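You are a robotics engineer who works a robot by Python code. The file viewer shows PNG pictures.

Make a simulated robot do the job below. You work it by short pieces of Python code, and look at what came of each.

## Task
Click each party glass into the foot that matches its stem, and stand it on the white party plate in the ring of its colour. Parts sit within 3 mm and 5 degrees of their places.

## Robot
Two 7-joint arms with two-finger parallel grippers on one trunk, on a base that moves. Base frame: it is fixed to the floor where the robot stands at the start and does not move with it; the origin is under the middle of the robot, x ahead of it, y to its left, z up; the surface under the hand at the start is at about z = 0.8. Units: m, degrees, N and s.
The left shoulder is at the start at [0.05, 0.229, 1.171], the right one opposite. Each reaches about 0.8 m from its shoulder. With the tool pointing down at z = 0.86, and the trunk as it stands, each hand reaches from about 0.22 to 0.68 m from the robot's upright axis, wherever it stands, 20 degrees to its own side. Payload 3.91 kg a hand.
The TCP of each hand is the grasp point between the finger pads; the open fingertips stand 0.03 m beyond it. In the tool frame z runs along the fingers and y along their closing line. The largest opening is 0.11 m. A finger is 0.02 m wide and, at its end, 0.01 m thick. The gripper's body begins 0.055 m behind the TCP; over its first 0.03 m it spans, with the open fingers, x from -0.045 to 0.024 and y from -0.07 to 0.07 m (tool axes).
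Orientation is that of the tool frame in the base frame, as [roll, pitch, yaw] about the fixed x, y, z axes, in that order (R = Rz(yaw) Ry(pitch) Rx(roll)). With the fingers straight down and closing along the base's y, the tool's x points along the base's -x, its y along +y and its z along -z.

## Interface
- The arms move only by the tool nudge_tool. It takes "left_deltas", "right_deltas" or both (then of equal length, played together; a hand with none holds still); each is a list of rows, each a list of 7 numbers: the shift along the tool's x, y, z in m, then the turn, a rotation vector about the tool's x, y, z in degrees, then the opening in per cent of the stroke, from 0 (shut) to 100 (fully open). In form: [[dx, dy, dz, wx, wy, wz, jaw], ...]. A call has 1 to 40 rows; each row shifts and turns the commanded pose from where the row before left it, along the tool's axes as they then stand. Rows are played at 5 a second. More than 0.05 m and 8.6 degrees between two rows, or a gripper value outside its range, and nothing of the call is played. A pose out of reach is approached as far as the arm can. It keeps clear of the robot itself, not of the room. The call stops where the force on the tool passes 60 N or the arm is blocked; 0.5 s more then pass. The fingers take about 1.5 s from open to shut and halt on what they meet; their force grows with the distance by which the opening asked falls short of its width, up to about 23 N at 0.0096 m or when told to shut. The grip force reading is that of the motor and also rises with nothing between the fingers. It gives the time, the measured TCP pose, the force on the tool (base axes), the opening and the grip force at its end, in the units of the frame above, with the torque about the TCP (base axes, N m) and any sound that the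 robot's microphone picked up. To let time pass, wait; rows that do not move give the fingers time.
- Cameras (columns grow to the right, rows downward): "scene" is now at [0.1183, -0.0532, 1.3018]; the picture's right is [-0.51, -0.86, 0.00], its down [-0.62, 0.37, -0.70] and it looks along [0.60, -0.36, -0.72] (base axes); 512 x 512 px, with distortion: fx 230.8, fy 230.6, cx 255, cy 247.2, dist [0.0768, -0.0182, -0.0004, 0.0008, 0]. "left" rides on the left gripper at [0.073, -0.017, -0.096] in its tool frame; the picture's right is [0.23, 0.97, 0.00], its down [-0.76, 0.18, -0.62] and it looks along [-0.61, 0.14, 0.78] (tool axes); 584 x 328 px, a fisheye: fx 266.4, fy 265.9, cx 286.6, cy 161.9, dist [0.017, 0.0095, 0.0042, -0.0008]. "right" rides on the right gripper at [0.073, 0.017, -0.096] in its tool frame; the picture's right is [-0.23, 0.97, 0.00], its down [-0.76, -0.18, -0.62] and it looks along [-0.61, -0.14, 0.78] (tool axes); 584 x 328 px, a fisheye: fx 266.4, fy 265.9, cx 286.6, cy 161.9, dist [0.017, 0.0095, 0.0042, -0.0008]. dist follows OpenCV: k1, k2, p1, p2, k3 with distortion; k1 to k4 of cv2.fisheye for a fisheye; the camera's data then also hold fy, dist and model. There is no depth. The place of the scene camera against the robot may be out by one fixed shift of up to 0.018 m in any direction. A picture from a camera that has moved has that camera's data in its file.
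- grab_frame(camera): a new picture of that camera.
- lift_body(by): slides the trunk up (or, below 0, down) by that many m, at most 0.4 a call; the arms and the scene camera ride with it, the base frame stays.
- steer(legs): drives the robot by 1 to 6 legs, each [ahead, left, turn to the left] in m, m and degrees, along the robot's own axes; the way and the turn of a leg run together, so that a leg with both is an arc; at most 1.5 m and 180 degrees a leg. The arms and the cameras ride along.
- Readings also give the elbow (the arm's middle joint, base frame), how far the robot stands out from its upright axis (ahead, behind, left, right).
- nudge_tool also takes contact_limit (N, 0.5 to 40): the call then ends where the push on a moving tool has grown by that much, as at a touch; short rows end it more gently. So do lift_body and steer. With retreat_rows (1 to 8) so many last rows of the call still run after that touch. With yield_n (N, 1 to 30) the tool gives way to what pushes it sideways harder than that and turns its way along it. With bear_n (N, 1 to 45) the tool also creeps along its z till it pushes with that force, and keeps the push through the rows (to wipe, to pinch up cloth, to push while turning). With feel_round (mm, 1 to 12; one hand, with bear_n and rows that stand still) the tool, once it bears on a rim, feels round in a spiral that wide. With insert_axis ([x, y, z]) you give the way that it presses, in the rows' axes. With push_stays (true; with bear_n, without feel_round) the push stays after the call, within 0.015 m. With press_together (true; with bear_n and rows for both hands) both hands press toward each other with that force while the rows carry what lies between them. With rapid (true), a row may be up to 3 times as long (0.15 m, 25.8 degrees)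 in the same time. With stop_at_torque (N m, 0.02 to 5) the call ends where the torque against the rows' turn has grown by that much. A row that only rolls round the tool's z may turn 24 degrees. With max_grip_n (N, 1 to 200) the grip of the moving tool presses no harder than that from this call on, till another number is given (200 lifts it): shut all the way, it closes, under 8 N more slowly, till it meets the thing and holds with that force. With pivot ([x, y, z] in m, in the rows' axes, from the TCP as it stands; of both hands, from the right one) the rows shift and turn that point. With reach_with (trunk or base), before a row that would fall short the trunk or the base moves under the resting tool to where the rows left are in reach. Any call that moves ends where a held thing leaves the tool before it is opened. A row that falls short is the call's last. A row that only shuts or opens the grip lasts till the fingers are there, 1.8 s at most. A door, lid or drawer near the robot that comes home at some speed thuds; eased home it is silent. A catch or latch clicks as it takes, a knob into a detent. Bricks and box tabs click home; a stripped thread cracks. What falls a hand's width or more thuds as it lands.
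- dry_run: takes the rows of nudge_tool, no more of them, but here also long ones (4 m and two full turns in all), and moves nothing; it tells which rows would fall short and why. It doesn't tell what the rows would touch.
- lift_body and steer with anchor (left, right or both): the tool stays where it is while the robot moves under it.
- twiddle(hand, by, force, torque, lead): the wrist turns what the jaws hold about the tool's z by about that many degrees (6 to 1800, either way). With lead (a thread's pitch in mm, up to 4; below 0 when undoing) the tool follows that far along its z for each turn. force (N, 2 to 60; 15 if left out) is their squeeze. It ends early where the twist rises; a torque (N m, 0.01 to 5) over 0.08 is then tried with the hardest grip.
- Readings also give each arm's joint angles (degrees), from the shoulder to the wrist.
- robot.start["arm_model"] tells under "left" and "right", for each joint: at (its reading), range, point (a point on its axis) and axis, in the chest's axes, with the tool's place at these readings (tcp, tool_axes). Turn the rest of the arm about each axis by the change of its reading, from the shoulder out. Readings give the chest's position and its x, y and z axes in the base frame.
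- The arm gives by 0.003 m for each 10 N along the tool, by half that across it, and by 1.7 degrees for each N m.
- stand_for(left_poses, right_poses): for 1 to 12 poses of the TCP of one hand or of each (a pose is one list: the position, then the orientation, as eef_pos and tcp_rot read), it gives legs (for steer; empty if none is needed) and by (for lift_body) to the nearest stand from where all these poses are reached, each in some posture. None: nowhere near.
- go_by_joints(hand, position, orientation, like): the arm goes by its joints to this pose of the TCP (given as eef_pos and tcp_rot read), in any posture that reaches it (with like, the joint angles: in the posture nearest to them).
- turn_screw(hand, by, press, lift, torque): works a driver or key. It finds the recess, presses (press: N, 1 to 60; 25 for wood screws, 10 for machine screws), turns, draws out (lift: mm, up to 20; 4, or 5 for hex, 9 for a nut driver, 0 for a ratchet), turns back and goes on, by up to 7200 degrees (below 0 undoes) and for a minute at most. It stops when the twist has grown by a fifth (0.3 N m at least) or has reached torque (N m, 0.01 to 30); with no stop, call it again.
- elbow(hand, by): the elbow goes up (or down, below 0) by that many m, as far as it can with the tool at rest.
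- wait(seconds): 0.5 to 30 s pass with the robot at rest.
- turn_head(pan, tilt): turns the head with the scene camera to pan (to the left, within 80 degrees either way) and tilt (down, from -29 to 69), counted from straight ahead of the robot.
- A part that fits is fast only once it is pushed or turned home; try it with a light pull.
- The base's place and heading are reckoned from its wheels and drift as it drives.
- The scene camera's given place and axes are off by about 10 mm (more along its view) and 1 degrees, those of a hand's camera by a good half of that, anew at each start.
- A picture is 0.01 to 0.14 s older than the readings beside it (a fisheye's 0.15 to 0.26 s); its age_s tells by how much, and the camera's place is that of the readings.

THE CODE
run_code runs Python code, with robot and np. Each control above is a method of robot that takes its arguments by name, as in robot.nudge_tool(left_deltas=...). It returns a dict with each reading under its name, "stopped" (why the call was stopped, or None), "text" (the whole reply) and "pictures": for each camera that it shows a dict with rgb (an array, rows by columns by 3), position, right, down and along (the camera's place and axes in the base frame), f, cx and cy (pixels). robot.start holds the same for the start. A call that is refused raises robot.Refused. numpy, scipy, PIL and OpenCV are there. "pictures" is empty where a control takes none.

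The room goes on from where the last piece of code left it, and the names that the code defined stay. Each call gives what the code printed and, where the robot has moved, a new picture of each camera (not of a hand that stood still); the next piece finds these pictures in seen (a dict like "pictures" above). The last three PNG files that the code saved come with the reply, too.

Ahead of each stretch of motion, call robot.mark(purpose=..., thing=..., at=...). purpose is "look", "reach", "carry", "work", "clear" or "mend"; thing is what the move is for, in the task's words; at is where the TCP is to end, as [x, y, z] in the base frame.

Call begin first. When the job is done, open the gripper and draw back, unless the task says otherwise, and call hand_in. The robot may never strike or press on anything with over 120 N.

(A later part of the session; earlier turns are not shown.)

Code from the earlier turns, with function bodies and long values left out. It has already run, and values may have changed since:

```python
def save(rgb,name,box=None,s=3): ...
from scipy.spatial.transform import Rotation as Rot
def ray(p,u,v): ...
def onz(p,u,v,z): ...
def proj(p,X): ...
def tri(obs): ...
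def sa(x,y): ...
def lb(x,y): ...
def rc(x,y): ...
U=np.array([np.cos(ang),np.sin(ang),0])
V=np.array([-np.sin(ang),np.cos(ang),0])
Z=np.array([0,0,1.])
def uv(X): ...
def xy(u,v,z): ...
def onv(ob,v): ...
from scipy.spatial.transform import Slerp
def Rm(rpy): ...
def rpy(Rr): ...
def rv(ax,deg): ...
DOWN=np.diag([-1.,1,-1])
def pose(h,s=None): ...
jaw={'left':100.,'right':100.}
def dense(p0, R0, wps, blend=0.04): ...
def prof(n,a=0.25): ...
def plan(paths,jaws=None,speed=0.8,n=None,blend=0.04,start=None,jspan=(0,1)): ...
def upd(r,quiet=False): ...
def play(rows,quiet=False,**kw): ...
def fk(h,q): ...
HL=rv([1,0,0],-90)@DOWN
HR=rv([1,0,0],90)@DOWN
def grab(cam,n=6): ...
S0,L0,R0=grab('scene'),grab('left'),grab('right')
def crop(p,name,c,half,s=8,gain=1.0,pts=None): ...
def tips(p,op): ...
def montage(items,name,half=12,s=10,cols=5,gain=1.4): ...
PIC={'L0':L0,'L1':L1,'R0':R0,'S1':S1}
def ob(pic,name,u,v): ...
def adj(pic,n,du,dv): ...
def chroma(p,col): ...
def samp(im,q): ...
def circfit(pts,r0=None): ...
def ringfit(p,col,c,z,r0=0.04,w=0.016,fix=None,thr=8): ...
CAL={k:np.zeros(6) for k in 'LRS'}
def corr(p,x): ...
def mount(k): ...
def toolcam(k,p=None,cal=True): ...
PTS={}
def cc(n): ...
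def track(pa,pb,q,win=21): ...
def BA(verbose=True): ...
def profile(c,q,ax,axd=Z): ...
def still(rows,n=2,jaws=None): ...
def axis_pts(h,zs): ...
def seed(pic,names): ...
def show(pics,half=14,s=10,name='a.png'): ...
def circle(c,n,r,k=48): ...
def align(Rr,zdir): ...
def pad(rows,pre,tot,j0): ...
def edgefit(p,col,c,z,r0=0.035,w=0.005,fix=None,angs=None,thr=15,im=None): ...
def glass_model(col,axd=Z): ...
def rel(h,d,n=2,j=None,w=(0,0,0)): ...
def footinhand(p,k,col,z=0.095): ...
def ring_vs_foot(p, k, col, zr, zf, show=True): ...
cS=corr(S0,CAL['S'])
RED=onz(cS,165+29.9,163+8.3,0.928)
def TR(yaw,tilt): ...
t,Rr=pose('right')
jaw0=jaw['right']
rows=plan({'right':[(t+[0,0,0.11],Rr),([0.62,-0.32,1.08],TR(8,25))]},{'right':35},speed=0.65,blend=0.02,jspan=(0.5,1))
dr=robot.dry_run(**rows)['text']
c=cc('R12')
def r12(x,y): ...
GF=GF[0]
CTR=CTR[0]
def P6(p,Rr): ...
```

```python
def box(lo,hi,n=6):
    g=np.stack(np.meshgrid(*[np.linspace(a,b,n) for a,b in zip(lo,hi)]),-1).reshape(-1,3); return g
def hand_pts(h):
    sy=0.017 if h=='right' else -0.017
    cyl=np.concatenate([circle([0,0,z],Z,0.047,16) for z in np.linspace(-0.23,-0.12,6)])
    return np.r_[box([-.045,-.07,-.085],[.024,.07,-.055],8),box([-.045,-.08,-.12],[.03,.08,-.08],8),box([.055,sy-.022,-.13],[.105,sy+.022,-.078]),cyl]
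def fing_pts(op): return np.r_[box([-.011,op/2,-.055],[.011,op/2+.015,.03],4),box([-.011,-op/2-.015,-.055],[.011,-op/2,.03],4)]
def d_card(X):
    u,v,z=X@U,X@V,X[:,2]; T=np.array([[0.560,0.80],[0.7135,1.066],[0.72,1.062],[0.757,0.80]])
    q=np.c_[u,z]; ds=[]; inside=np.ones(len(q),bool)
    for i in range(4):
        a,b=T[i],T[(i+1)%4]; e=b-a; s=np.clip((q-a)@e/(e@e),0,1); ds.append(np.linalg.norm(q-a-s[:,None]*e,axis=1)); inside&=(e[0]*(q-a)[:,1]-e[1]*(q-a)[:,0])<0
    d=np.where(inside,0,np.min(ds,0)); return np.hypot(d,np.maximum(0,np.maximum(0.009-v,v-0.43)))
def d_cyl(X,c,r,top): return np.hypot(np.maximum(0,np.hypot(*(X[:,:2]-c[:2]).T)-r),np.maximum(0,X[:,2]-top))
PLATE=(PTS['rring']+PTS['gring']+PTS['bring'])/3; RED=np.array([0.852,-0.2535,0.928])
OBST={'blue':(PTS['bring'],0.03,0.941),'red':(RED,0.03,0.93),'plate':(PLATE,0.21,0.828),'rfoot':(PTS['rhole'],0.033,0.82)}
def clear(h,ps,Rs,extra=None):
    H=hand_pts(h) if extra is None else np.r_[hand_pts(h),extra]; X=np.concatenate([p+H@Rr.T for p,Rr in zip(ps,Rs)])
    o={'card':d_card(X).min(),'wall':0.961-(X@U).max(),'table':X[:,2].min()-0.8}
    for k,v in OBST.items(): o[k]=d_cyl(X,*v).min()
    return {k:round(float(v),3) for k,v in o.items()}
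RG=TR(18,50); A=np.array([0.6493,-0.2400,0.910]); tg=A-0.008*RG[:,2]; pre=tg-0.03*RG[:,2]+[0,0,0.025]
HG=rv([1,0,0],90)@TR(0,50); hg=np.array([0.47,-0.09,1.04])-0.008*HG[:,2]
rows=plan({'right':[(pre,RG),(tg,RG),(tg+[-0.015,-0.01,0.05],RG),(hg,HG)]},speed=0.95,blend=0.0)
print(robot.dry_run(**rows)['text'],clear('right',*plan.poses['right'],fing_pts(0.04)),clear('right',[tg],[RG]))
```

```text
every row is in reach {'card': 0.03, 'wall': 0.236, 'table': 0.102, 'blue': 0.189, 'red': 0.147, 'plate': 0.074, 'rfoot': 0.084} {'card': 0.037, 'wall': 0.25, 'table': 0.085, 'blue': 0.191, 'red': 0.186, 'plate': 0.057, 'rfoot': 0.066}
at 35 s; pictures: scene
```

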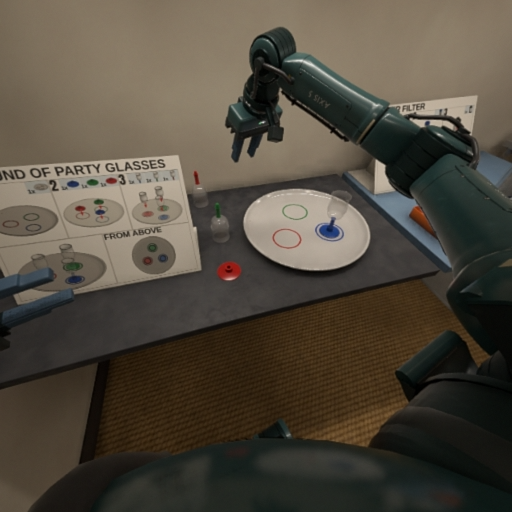

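```python
robot.mark(purpose='reach',thing='green party glass',at=list(map(float,tg)))
r=play(still(plan({'right':[(pre,RG)]},speed=0.6),2))
R13=PIC['R13']=grab('right'); c=cc('R13')
crop(R13,'a.png',(300,90),(130,90),5,1.5,proj(c,glass_model(np.array([*A[:2],0.9167]),-Z)))
```

```text
clock: 37.5
left_eef_pos: [0.4264, 0.1077, 1.0398]
left_tcp_rot: [-89.9, 0.1, 179.9]
left_wrist_force: [-0.1, 0.5, -0.4]
left_mean force: [0.04, -0.19, 0.23]
left_ft_torque: [0.01, -0.02, 0.0]
left_gripper_width: 0.0384
left_grasp_force: 0.1
left_joint angles: [27.6, 45.4, -30.3, 104.5, -45.0, 58.6, -164.2]
left_elbow: [0.1689, 0.4451, 0.9787]
right_eef_pos: [0.622, -0.2502, 0.96]
right_tcp_rot: [-179.9, 50.1, -161.7]
right_wrist_force: [-0.4, -0.1, 0.6]
right_mean force: [0.42, -0.26, -0.15]
right_ft_torque: [0.0, -0.02, 0.0]
right_gripper_width: 0.0386
right_grasp_force: 0.1
right_joint angles: [60.1, 51.7, -64.3, 93.3, -128.2, 45.6, -153.2]
right_elbow: [0.2319, -0.4604, 1.075]
right joints allow a turn about the tool's z of: [360.0, -80.0]
trunk travel left (down, up): [-0.391, 0.112]
robot x, y, heading: [0.0018, 0.0027, 0.2]
stands out: [0.659, 0.295, 0.517, 0.532]
chest position: [0.001, 0.0, 1.1709]
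chest axes: [[1.0, 0.0, 0.0], [0.0, 1.0, 0.0], [0.0, 0.0, 1.0]]
head pan, tilt: [-30.9, 45.8]
a.png origin 170 0 scale 5
at 38 s; pictures: scene, right, a.png
```

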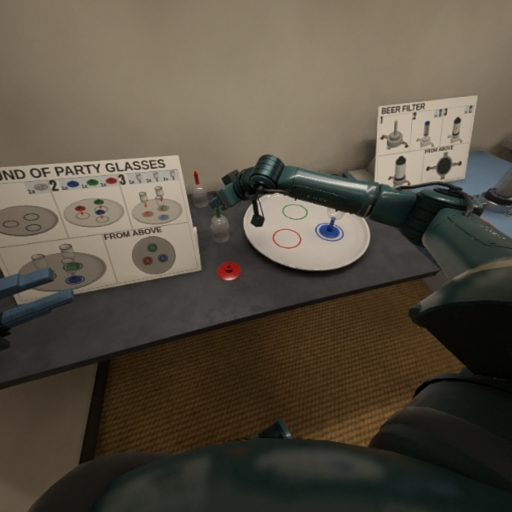

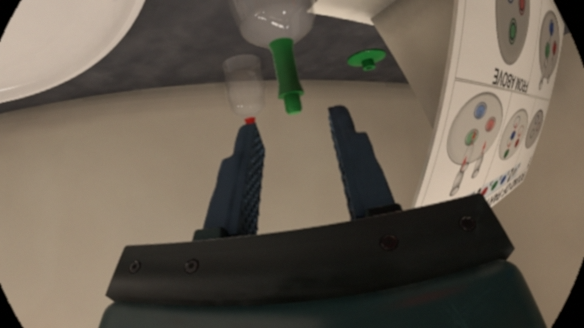

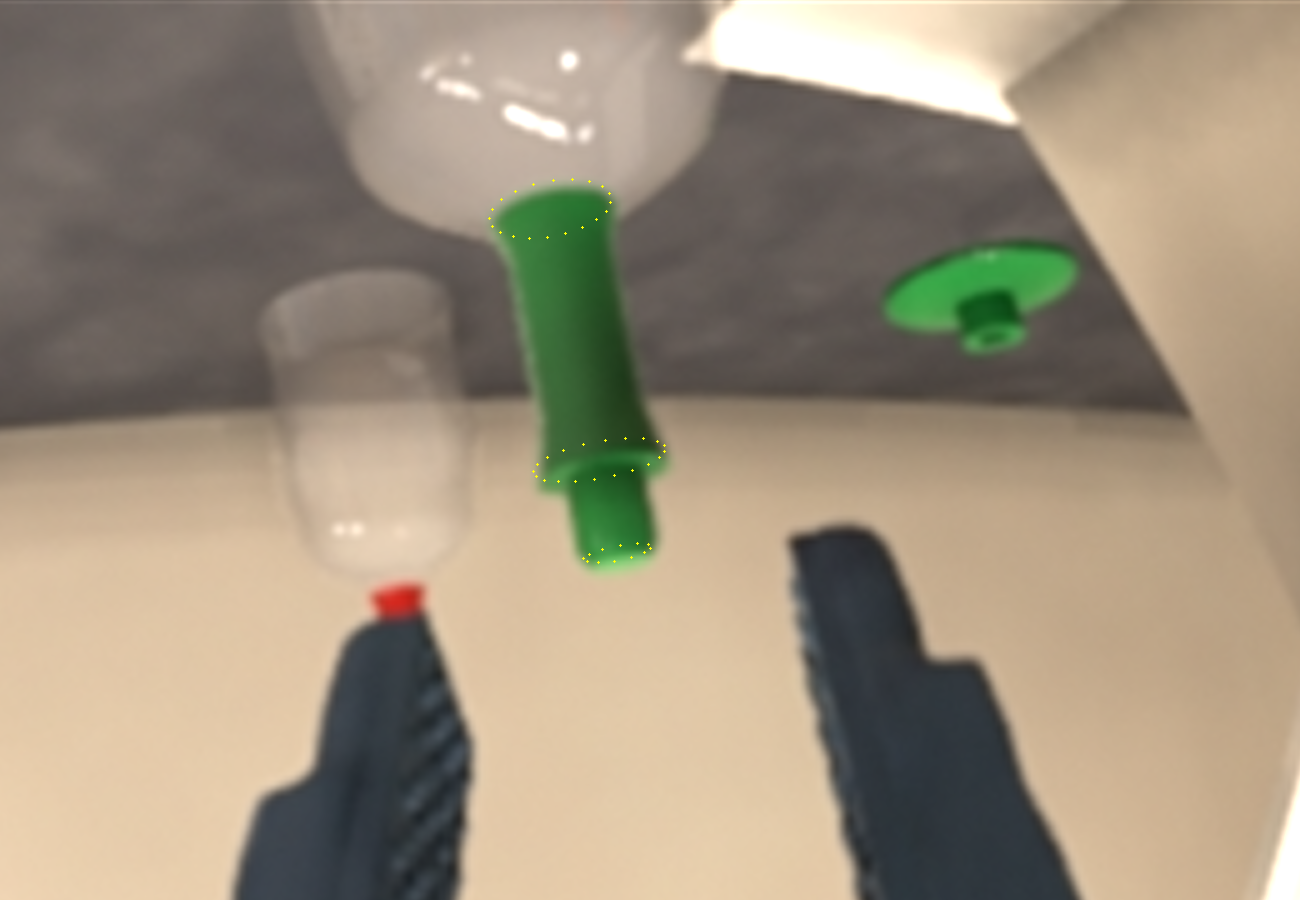

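```python
def best(h,p):
    k=h[0].upper(); tm,Rm_=mount(k); Rc=np.stack([p['right'],p['down'],p['along']],1); R2=Rc@Rm_.T; t2=p['position']-R2@tm
    t,Rr=p['tcp']; return (t+t2)/2,Rot.from_matrix([Rr,R2]).mean().as_matrix()
print(best('right',R13)[0],pose('right')[0],pre)
print('ghole',tri([(cc('R12'),220+814/4,326/4),(c,170+993/5,338/5)]),'red rim',tri([(cc('R12'),220+400/4,303/4),(c,170+356/5,310/5)]))
A[2]=0.911; tg=A-0.008*RG[:,2]
rows=still(plan({'right':[(tg,RG)]},{'right':28},speed=0.35,start={'right':best('right',R13)}),1)
r=play(rows,quiet=True); print(pose('right')[0]-tg,r['right_wrist_force'],r['stopped'])
r=play({'right_deltas':[[0,0,0,0,0,0,0]]*2},max_grip_n=20)
R14=PIC['R14']=grab('right'); c=cc('R14')
crop(R14,'a.png',(300,110),(130,110),5,1.5,proj(c,glass_model(np.array([*A[:2],0.9177]),-Z)))
```

```text
[ 0.6217 -0.2502  0.9595] [ 0.622  -0.2502  0.96  ] [ 0.6216 -0.249   0.9594]
ghole (array([ 0.8608, -0.0547,  0.8246]), [0.0003, 0.0003]) red rim (array([ 0.8496, -0.2533,  0.8023]), [0.0004, 0.0004])
[ 0.0018  0.003  -0.0004] [-0.5, -0.4, -0.4] None
clock: 39.9
left_eef_pos: [0.4264, 0.1077, 1.0398]
left_tcp_rot: [-89.9, 0.1, 179.9]
left_wrist_force: [-0.3, -0.1, 0.1]
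left_mean force: [0.23, -0.18, 0.29]
left_ft_torque: [-0.05, 0.0, 0.01]
left_gripper_width: 0.0384
left_grasp_force: 0.0
left_joint angles: [27.6, 45.4, -30.3, 104.5, -45.0, 58.6, -164.2]
left_elbow: [0.1689, 0.4451, 0.9787]
right_eef_pos: [0.6443, -0.24, 0.9159]
right_tcp_rot: [180.0, 50.1, -161.7]
right_wrist_force: [0.2, -0.1, 0.7]
right_mean force: [-0.06, -0.04, -0.13]
right_ft_torque: [0.0, 0.01, 0.0]
right_gripper_width: 0.013
right_grasp_force: 19.2
right_joint angles: [58.1, 46.0, -66.1, 84.4, -130.2, 40.5, -155.1]
right_elbow: [0.2453, -0.4388, 1.0561]
right joints allow a turn about the tool's z of: [360.0, -100.0]
trunk travel left (down, up): [-0.391, 0.112]
robot x, y, heading: [0.0018, 0.0027, 0.2]
stands out: [0.677, 0.295, 0.517, 0.51]
chest position: [0.001, 0.0, 1.1709]
chest axes: [[1.0, 0.0, 0.0], [0.0, 1.0, 0.0], [0.0, 0.0, 1.0]]
head pan, tilt: [-30.9, 45.8]
a.png origin 170 0 scale 5
at 40 s; pictures: scene, right, a.png
```

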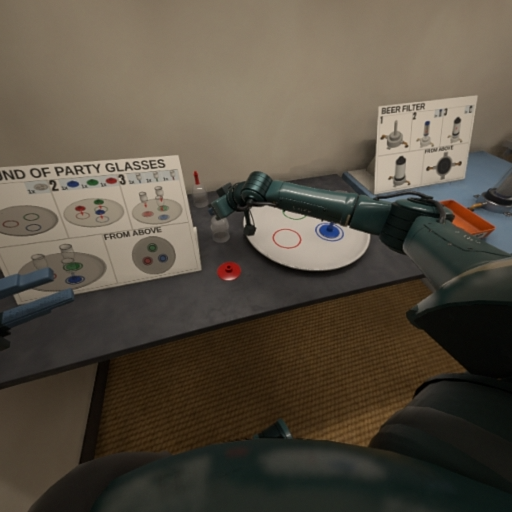

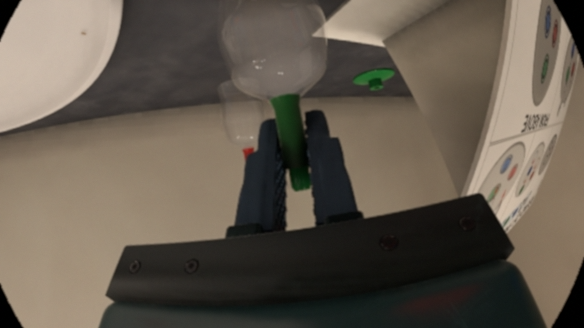

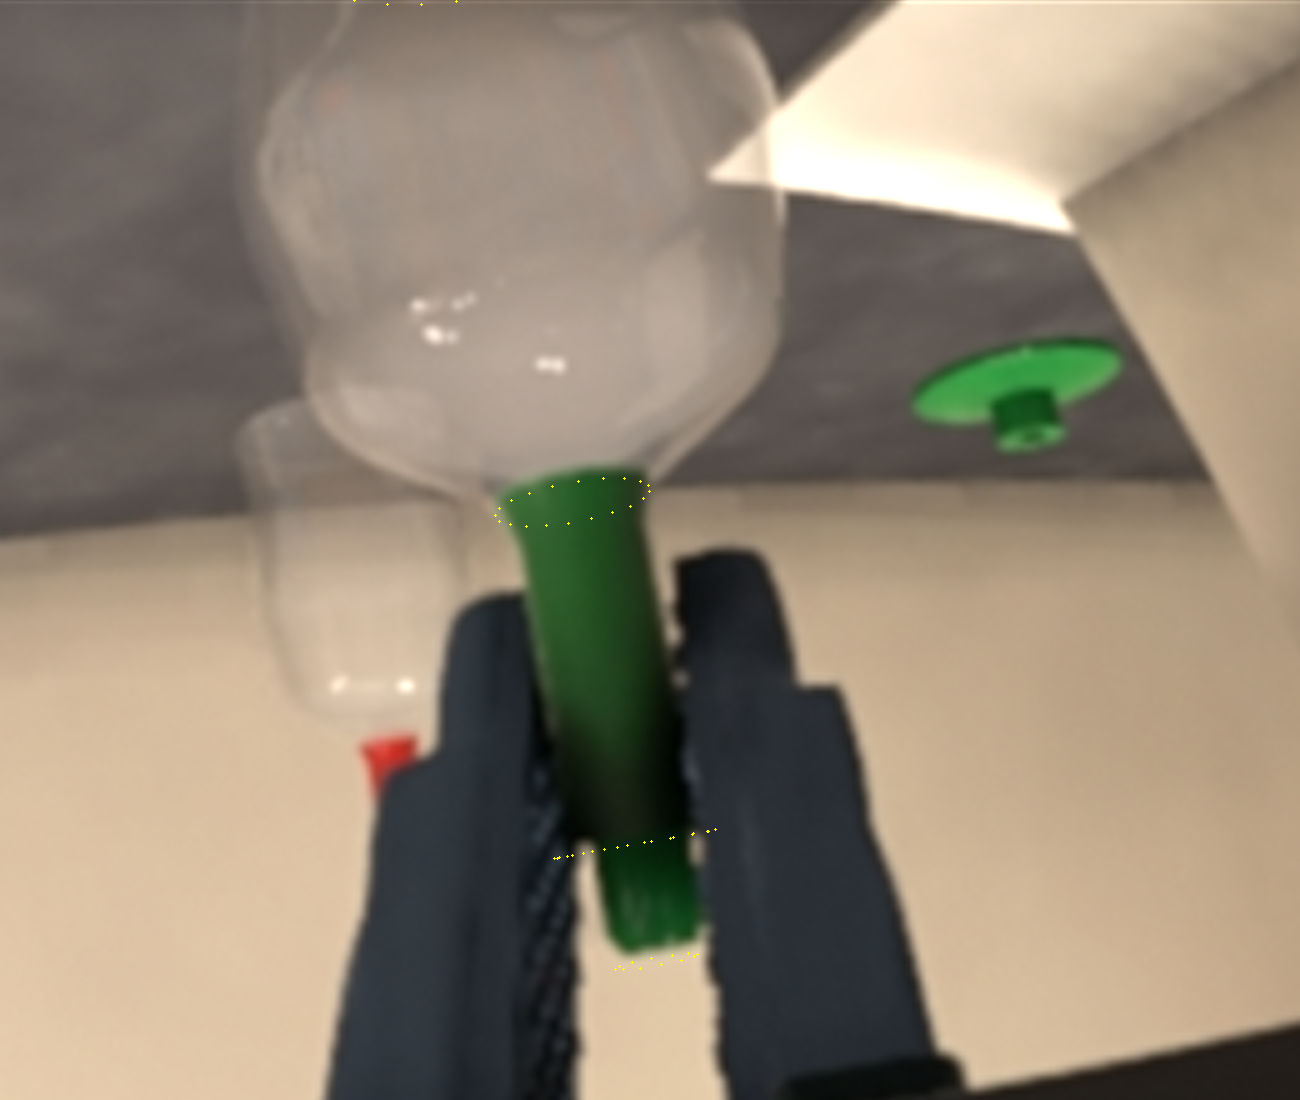

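```python
t,Rr=best('right',R14)
colT=Rr.T@(np.array([*A[:2],0.917])-t); axT=Rr.T@(-Z)
def glass_pts(col,ax,foot=False):
    o=[circle(col+ax*s,ax,r,12) for s,r in ((-0.012,0.005),(0.02,0.007),(0.045,0.022),(0.07,0.028),(0.095,0.026),(0.116,0.027))]
    if foot: o.append(circle(col-ax*0.019,ax,0.033,16))
    return np.concatenate(o)
hcol=np.array([0.47,-0.09,1.04]); hg=hcol-HG@colT
rows=plan({'right':[(t+[-0.03,-0.005,0.055],RG),(hg,HG)],'left':[([0.47,0.08,1.04],HL)]},{'left':75},speed=0.7,blend=0.03)
cl=clear('right',*plan.poses['right'],np.r_[fing_pts(0.013),glass_pts(colT,axT)]); dr=robot.dry_run(**rows)['text']; print(cl,dr)
if 'every row' in dr and cl['card']>0.025:
    robot.mark(purpose='carry',thing='green party glass',at=list(map(float,hg)))
    r=play(still(rows,2))
    L15=PIC['L15']=grab('left');R15=PIC['R15']=grab('right');S15=PIC['S15']=grab('scene')
    t,Rr=best('right',R15); col=t+Rr@colT; axw=Rr@axT; Q=glass_model(col,axw); print(col,axw)
    crop(L15,'a.png',(292,92),60,8,1.4,proj(cc('L15'),Q))
    crop(R15,'b.png',(290,100),(100,100),4,1.4,proj(cc('R15'),Q))
    crop(S15,'c.png',proj(S15,col+axw*0.06)[0],(80,50),8,1.5,proj(cc('S15'),Q))
```

```text
{'card': 0.0, 'wall': 0.24, 'table': 0.001, 'blue': 0.192, 'red': 0.142, 'plate': 0.035, 'rfoot': 0.056} every row is in reach
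at 40 s; pictures: scene
```

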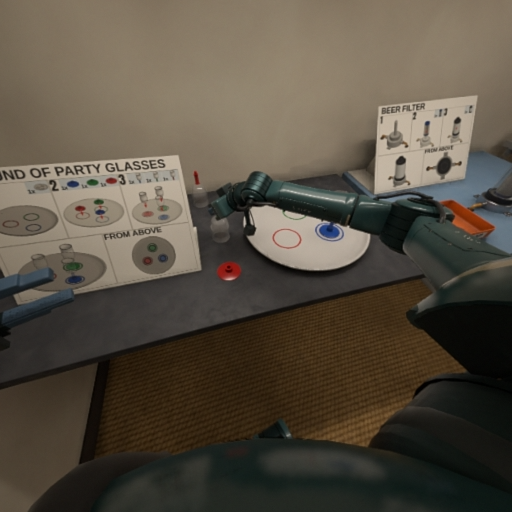

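```python
t,Rr=best('right',R14)
mid=Slerp([0,1],Rot.from_matrix([RG,HG]))(0.25).as_matrix()
rows=plan({'right':[(t+[-0.025,-0.003,0.05],RG),([0.52,-0.21,1.015],mid),(hg,HG)],'left':[([0.47,0.08,1.04],HL)]},{'left':75},speed=0.7,blend=0.03)
cl=clear('right',*plan.poses['right'],np.r_[fing_pts(0.013),glass_pts(colT,axT)]); dr=robot.dry_run(**rows)['text']; print(cl,dr)
if 'every row' in dr and cl['card']>0.025:
    robot.mark(purpose='carry',thing='green party glass',at=list(map(float,hg)))
    r=play(still(rows,2))
    L15=PIC['L15']=grab('left');R15=PIC['R15']=grab('right');S15=PIC['S15']=grab('scene')
    t,Rr=best('right',R15); col=t+Rr@colT; axw=Rr@axT; Q=glass_model(col,axw); print(col,axw)
    crop(L15,'a.png',(292,92),60,8,1.4,proj(cc('L15'),Q))
    crop(R15,'b.png',(290,100),(100,100),4,1.4,proj(cc('R15'),Q))
    crop(S15,'c.png',proj(S15,col+axw*0.06)[0],(80,50),8,1.5,proj(cc('S15'),Q))
```

```text
{'card': 0.032, 'wall': 0.24, 'table': 0.001, 'blue': 0.192, 'red': 0.142, 'plate': 0.037, 'rfoot': 0.055} every row is in reach
clock: 45.2
left_eef_pos: [0.4686, 0.0797, 1.0387]
left_tcp_rot: [-89.7, 0.0, -179.8]
left_wrist_force: [0.0, -1.0, -0.5]
left_mean force: [0.15, 0.04, -0.29]
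left_ft_torque: [0.02, 0.0, 0.0]
left_gripper_width: 0.0835
left_grasp_force: 0.1
left_joint angles: [35.5, 37.6, -34.6, 95.1, -48.7, 59.6, -163.1]
left_elbow: [0.2101, 0.4095, 0.9726]
right_eef_pos: [0.4665, -0.0906, 1.0421]
right_tcp_rot: [90.1, 0.0, 129.8]
right_wrist_force: [-0.4, 0.7, -0.8]
right_mean force: [0.28, 0.16, -0.39]
right_ft_torque: [-0.03, -0.02, 0.0]
right_gripper_width: 0.013
right_grasp_force: 19.8
right_joint angles: [10.7, 33.6, -25.1, 128.8, -150.1, 28.0, -81.0]
right_elbow: [0.1176, -0.3906, 0.918]
left joints allow a turn about the tool's z of: [20.0, -360.0]
right joints allow a turn about the tool's z of: [110.0, -110.0]
trunk travel left (down, up): [-0.391, 0.112]
robot x, y, heading: [0.0018, 0.0027, 0.2]
stands out: [0.514, 0.295, 0.483, 0.463]
chest position: [0.001, 0.0, 1.1708]
chest axes: [[1.0, 0.0, 0.0], [0.0, 1.0, 0.0], [0.0, 0.0, 1.0]]
head pan, tilt: [-30.9, 45.8]
[ 0.4702 -0.0919  1.0404] [ 0.003   1.     -0.0006]
a.png origin 232 32 scale 8
b.png origin 190 0 scale 4
c.png origin 55 180 scale 8
at 45 s; pictures: scene, right, left, a.png, b.png, c.png
```

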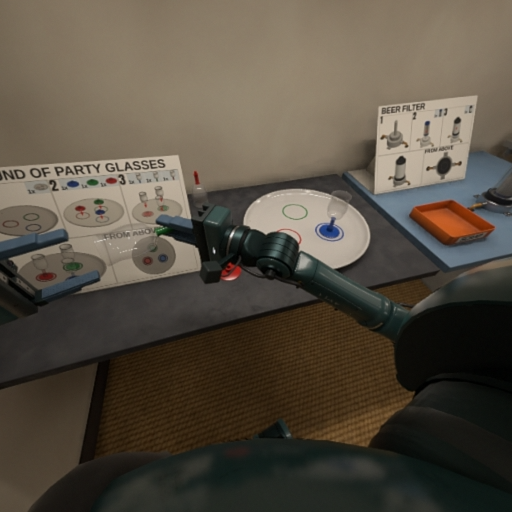

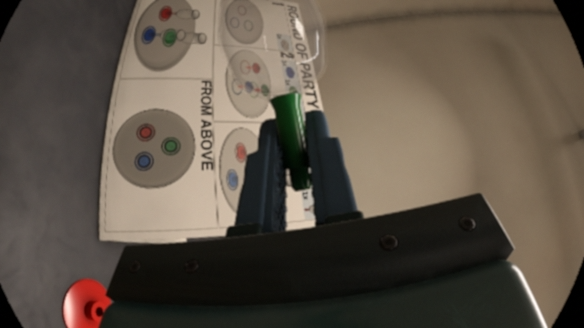

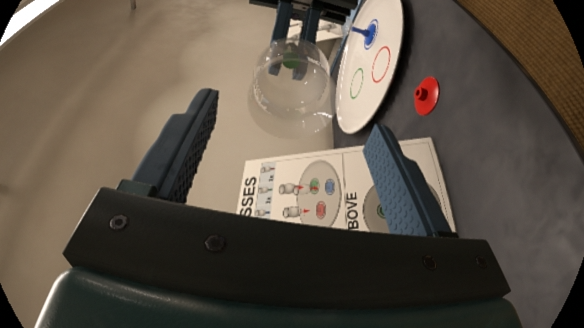

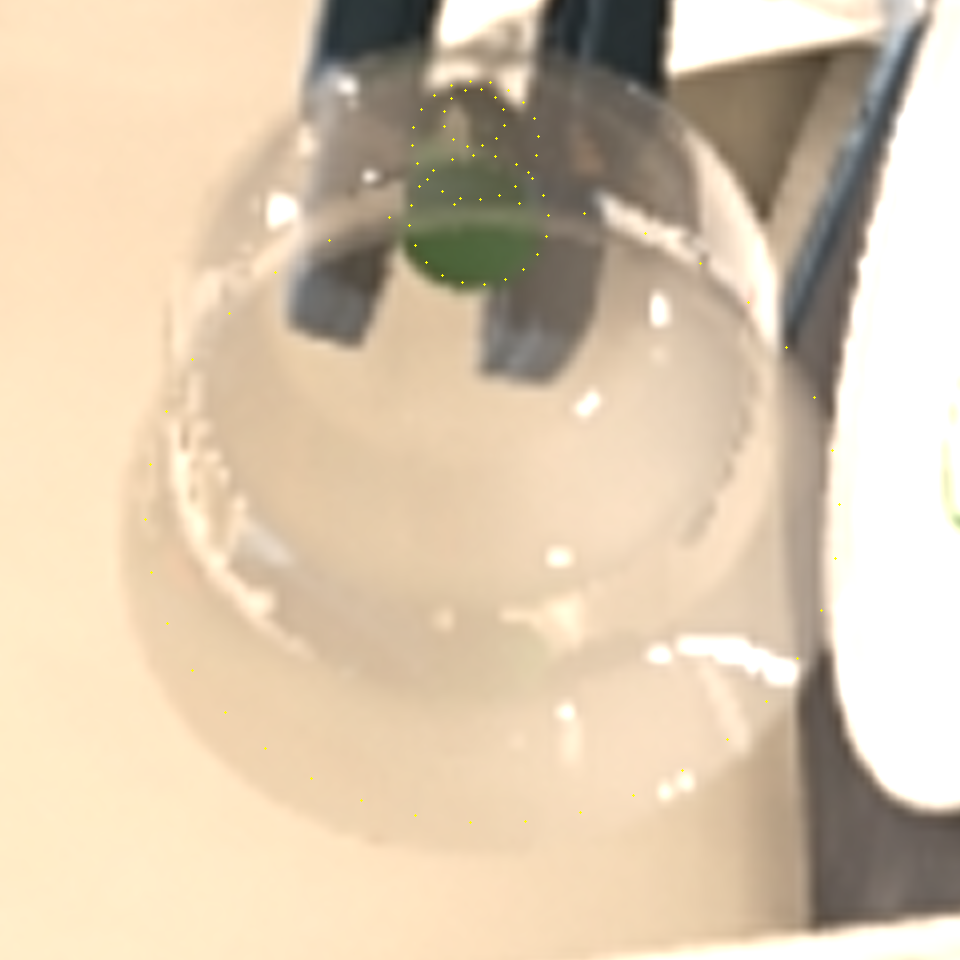

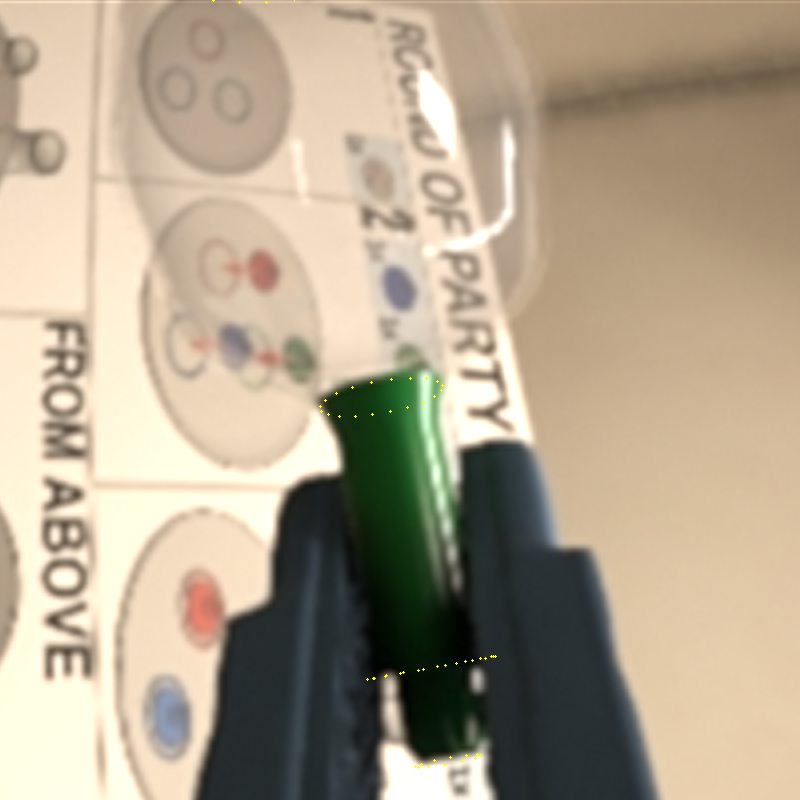

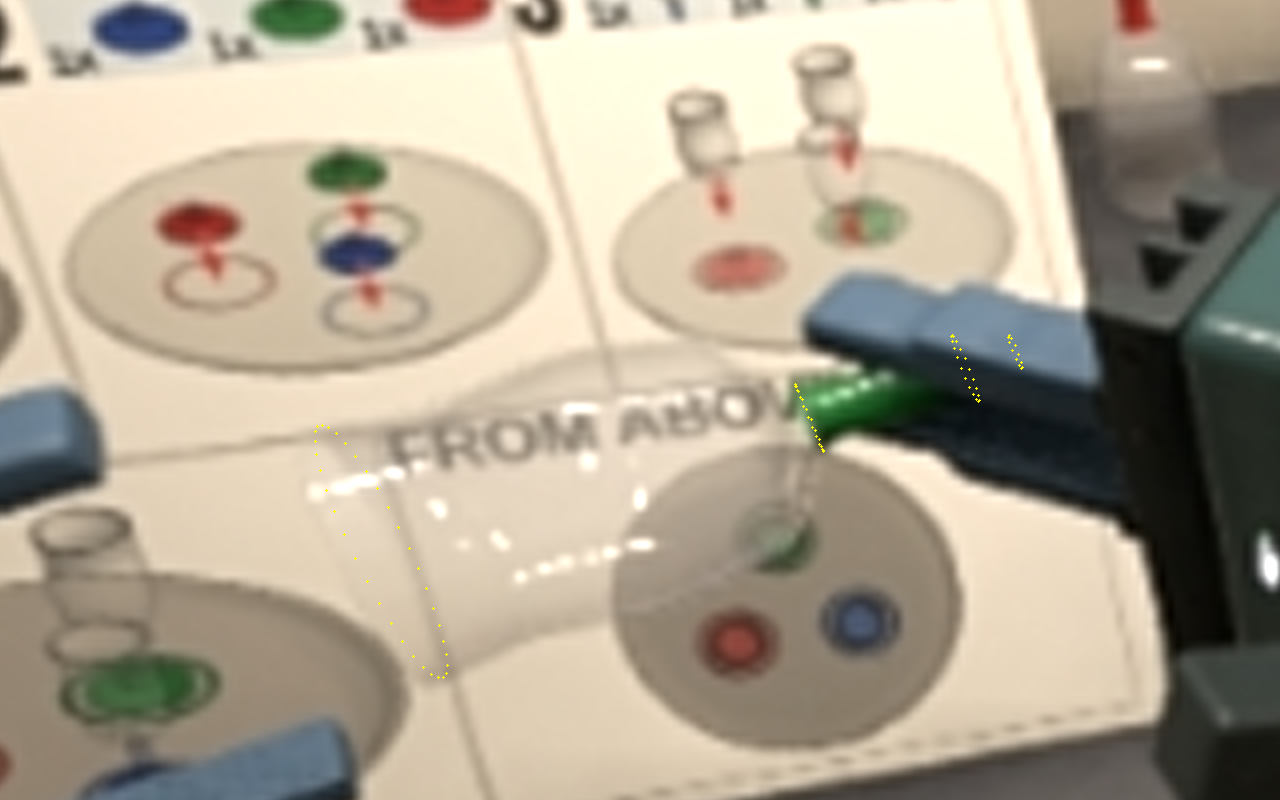

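```python
def onplane(c,q,X0,n):
    o,d=ray(c,*q); return o+d*((X0-o)@n)/(d@n)
c=cc('L15')
rim=onplane(c,proj(c,col+axw*0.1155)[0]+[-14/8,15/8],col+axw*0.118,axw); base=onplane(c,proj(c,col+axw*0.034)[0]+[-6/8,3/8],col+axw*0.035,axw)
axd=(base-rim)/np.linalg.norm(base-rim); print(rim,base,axd)
tg=rim+0.042*axd
robot.mark(purpose='reach',thing='green party glass',at=list(map(float,tg)))
r=play(still(plan({'left':[(tg,align(HL,axd))]},{'left':66},speed=0.4,start={'left':best('left',L15)}),1),quiet=True)
t,Rr=pose('left'); print(r['stopped'],t-tg,rpy(Rr),rpy(align(HL,axd)),r['left_wrist_force'],r['right_wrist_force'])
if np.linalg.norm(t-tg)<0.003 and not r['stopped']:
    r=play({'left_deltas':[[0,0,0,0,0,0,0]]*2},max_grip_n=20)
L16=grab('left');R16=grab('right');S16=grab('scene')
crop(L16,'a.png',(300,110),(130,110),4,1.3)
crop(S16,'c.png',proj(S15,col+axw*0.06)[0],(80,50),8,1.5,proj(cc('S15'),Q))
```

```text
[0.4709 0.0261 1.0414] [ 0.4706 -0.0569  1.041 ] [-0.0045 -1.     -0.0044]
None [-0.      0.0013  0.002 ] [-90.    0.  179.7] [-90.2522  -0.0006 179.7419] [0.4, 0.8, -0.2] [0.2, 0.2, 0.3]
clock: 48.2
left_eef_pos: [0.4705, -0.0144, 1.0431]
left_tcp_rot: [-90.4, 0.1, 179.7]
left_wrist_force: [-0.6, 0.8, 0.0]
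left_mean force: [0.1, -0.01, -0.38]
left_ft_torque: [0.11, -0.07, 0.01]
left_gripper_width: 0.0534
left_grasp_force: 17.4
left_joint angles: [41.1, 27.0, -42.9, 94.1, -58.2, 50.8, -157.4]
left_elbow: [0.2484, 0.3558, 0.9688]
right_eef_pos: [0.4666, -0.0908, 1.0426]
right_tcp_rot: [90.1, 0.0, 129.8]
right_wrist_force: [-0.2, 0.4, 1.0]
right_mean force: [-0.19, 0.04, 0.2]
right_ft_torque: [0.01, 0.01, 0.01]
right_gripper_width: 0.012
right_grasp_force: 17.7
right_joint angles: [10.7, 33.6, -25.0, 128.8, -150.1, 28.1, -80.9]
right_elbow: [0.1199, -0.3935, 0.9139]
left joints allow a turn about the tool's z of: [20.0, -360.0]
trunk travel left (down, up): [-0.391, 0.112]
robot x, y, heading: [0.0018, 0.0027, 0.2]
stands out: [0.521, 0.295, 0.431, 0.463]
chest position: [0.001, 0.0, 1.1708]
chest axes: [[1.0, 0.0, 0.0], [0.0, 1.0, 0.0], [0.0, 0.0, 1.0]]
head pan, tilt: [-30.9, 45.8]
a.png origin 170 0 scale 4
c.png origin 55 180 scale 8
at 48 s; pictures: scene, left, a.png, c.png
```

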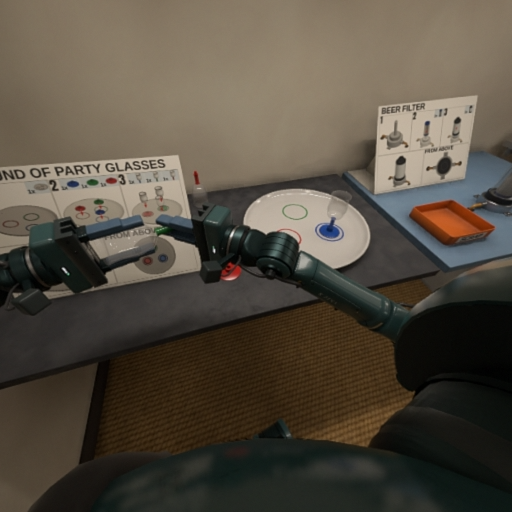

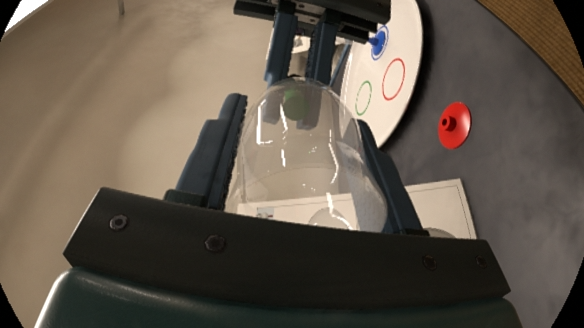

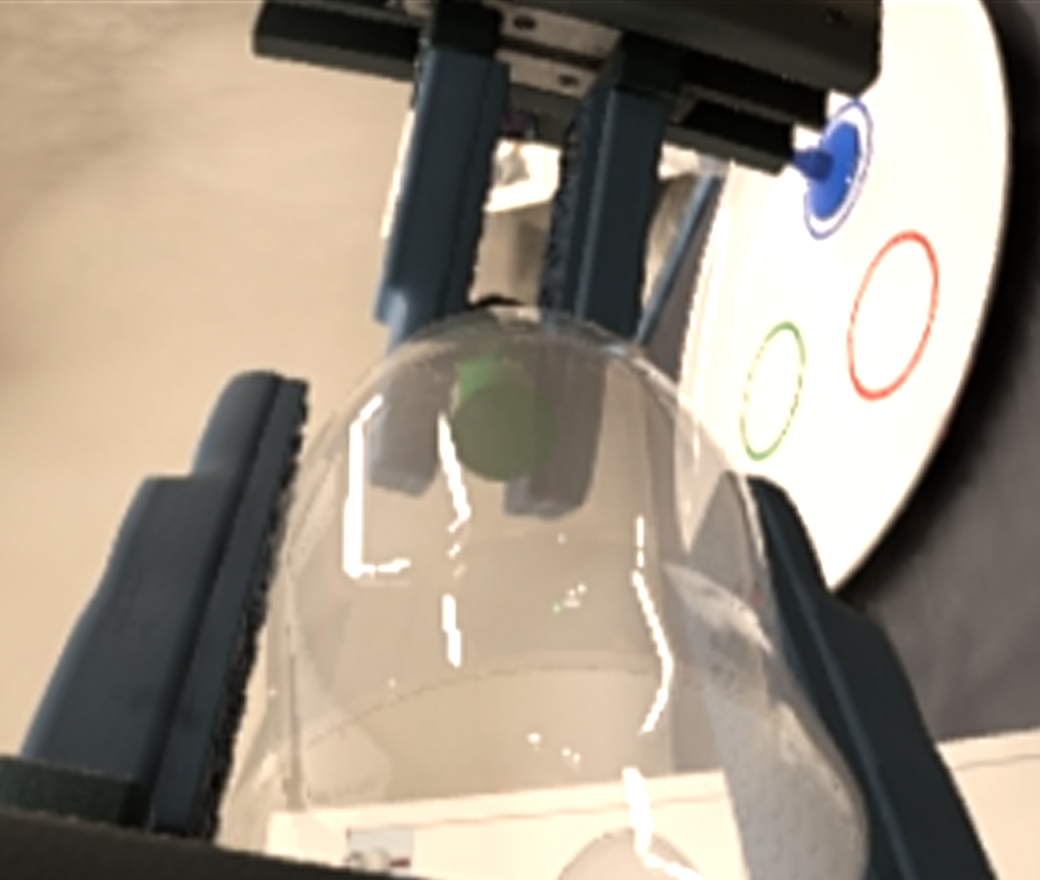

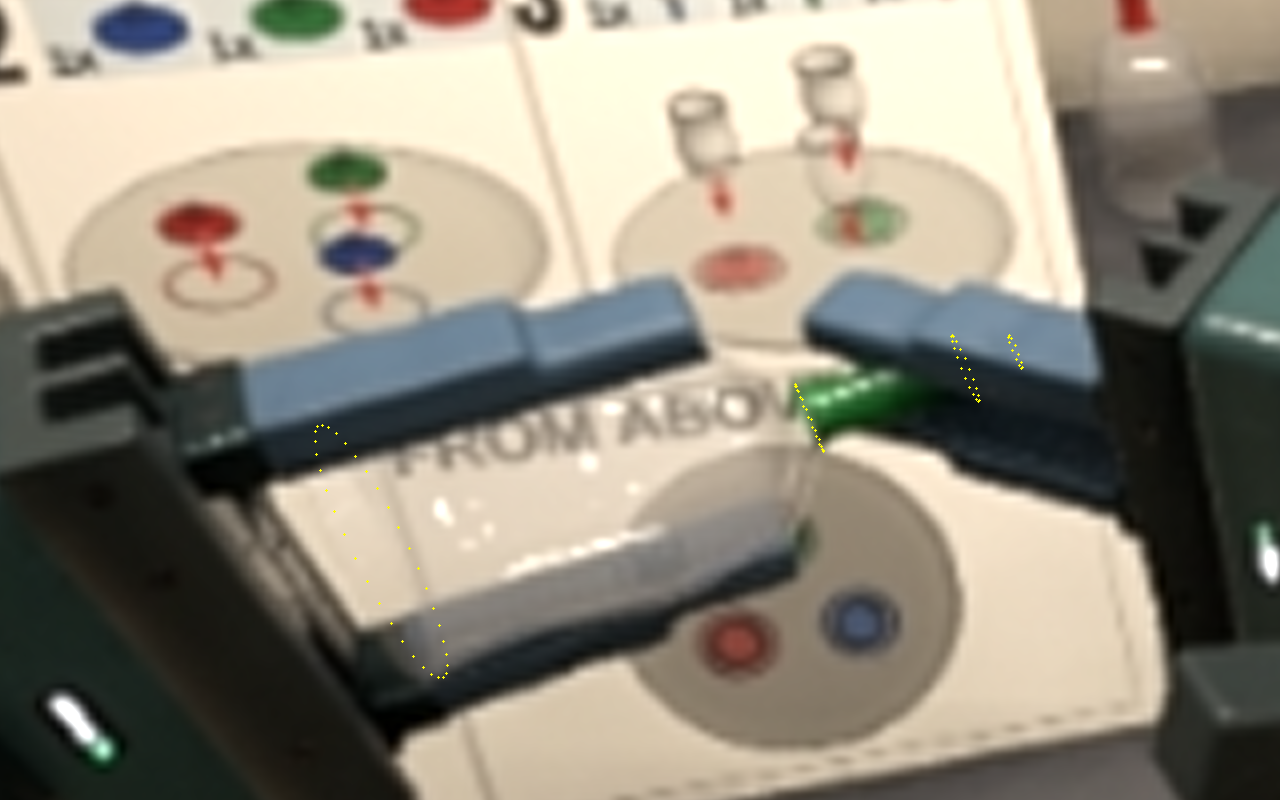

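```python
t,Rr=best('right',R16)
robot.mark(purpose='clear',thing='green party glass',at=[0.40,-0.18,1.04])
r=play({'right_deltas':[[0,0,0,0,0,0,35]]},quiet=True); print(r['left_gripper_width'],r['right_gripper_width'],r['stopped'])
a=plan({'right':[(t+[-0.03,-0.045,0],Rr),([0.40,-0.18,1.04],HR)]},{'right':75},speed=0.7,blend=0.03,start={'right':(t,Rr)})['right_deltas']
b=plan({'left':[([0.43,0.04,1.10],DOWN)]},speed=0.7,start={'left':best('left',L16)})['left_deltas']
n=max(len(a),len(b)+3)+2
rows={'right_deltas':pad(a,0,n,35),'left_deltas':pad(b,3,n,0)}
dr=robot.dry_run(**rows)['text']; print(dr)
if 'every row' in dr:
    robot.mark(purpose='carry',thing='green party glass',at=[0.43,0.04,1.10])
    r=play(rows)
    L17=PIC['L17']=grab('left');R17=PIC['R17']=grab('right');S17=PIC['S17']=grab('scene')
    t,Rr=best('left',L17); Q=glass_model(t+Rr[:,2]*0.0775,-Rr[:,2])
    crop(L17,'a.png',(295,100),50,9,1.6,proj(cc('L17'),Q))
    crop(R17,'b.png',proj(cc('R17'),t+Rr[:,2]*0.03)[0],(70,45),10,1.4,proj(cc('R17'),Q))
    crop(S17,'c.png',proj(cc('S17'),t+Rr[:,2]*0.03)[0],50,9,1.5,proj(cc('S17'),Q))
```

```text
0.0539 0.0384 None
every row is in reach
clock: 54.3
left_eef_pos: [0.4304, 0.0387, 1.0989]
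left_tcp_rot: [-179.7, 0.1, 180.0]
left_wrist_force: [-0.2, -0.2, -0.4]
left_mean force: [0.08, 0.39, 0.07]
left_ft_torque: [0.03, 0.0, 0.0]
left_gripper_width: 0.0539
left_grasp_force: 19.7
left_joint angles: [99.1, 20.5, -80.0, 95.3, -80.0, 102.0, -103.4]
left_elbow: [0.3437, 0.3209, 1.2211]
right_eef_pos: [0.4008, -0.179, 1.0401]
right_tcp_rot: [89.8, -0.1, 179.9]
right_wrist_force: [-0.4, 0.9, 0.0]
right_mean force: [-0.45, 0.03, 0.13]
right_ft_torque: [0.03, -0.03, -0.02]
right_gripper_width: 0.0823
right_grasp_force: 0.0
right_joint angles: [101.0, 68.3, -128.9, 105.8, -163.9, -58.0, -34.5]
right_elbow: [0.1811, -0.5103, 1.1843]
left joints allow a turn about the tool's z of: [70.0, -310.0]
right joints allow a turn about the tool's z of: [210.0, -130.0]
trunk travel left (down, up): [-0.391, 0.112]
robot x, y, heading: [0.0018, 0.0027, 0.2]
stands out: [0.475, 0.295, 0.379, 0.58]
chest position: [0.0005, 0.0004, 1.172]
chest axes: [[1.0, 0.0, 0.0], [0.0, 1.0, 0.0], [0.0, 0.0, 1.0]]
head pan, tilt: [-30.9, 45.8]
a.png origin 245 50 scale 9
b.png origin 250 16 scale 10
c.png origin 35 207 scale 9
at 54 s; pictures: scene, right, left, a.png, b.png, c.png
```

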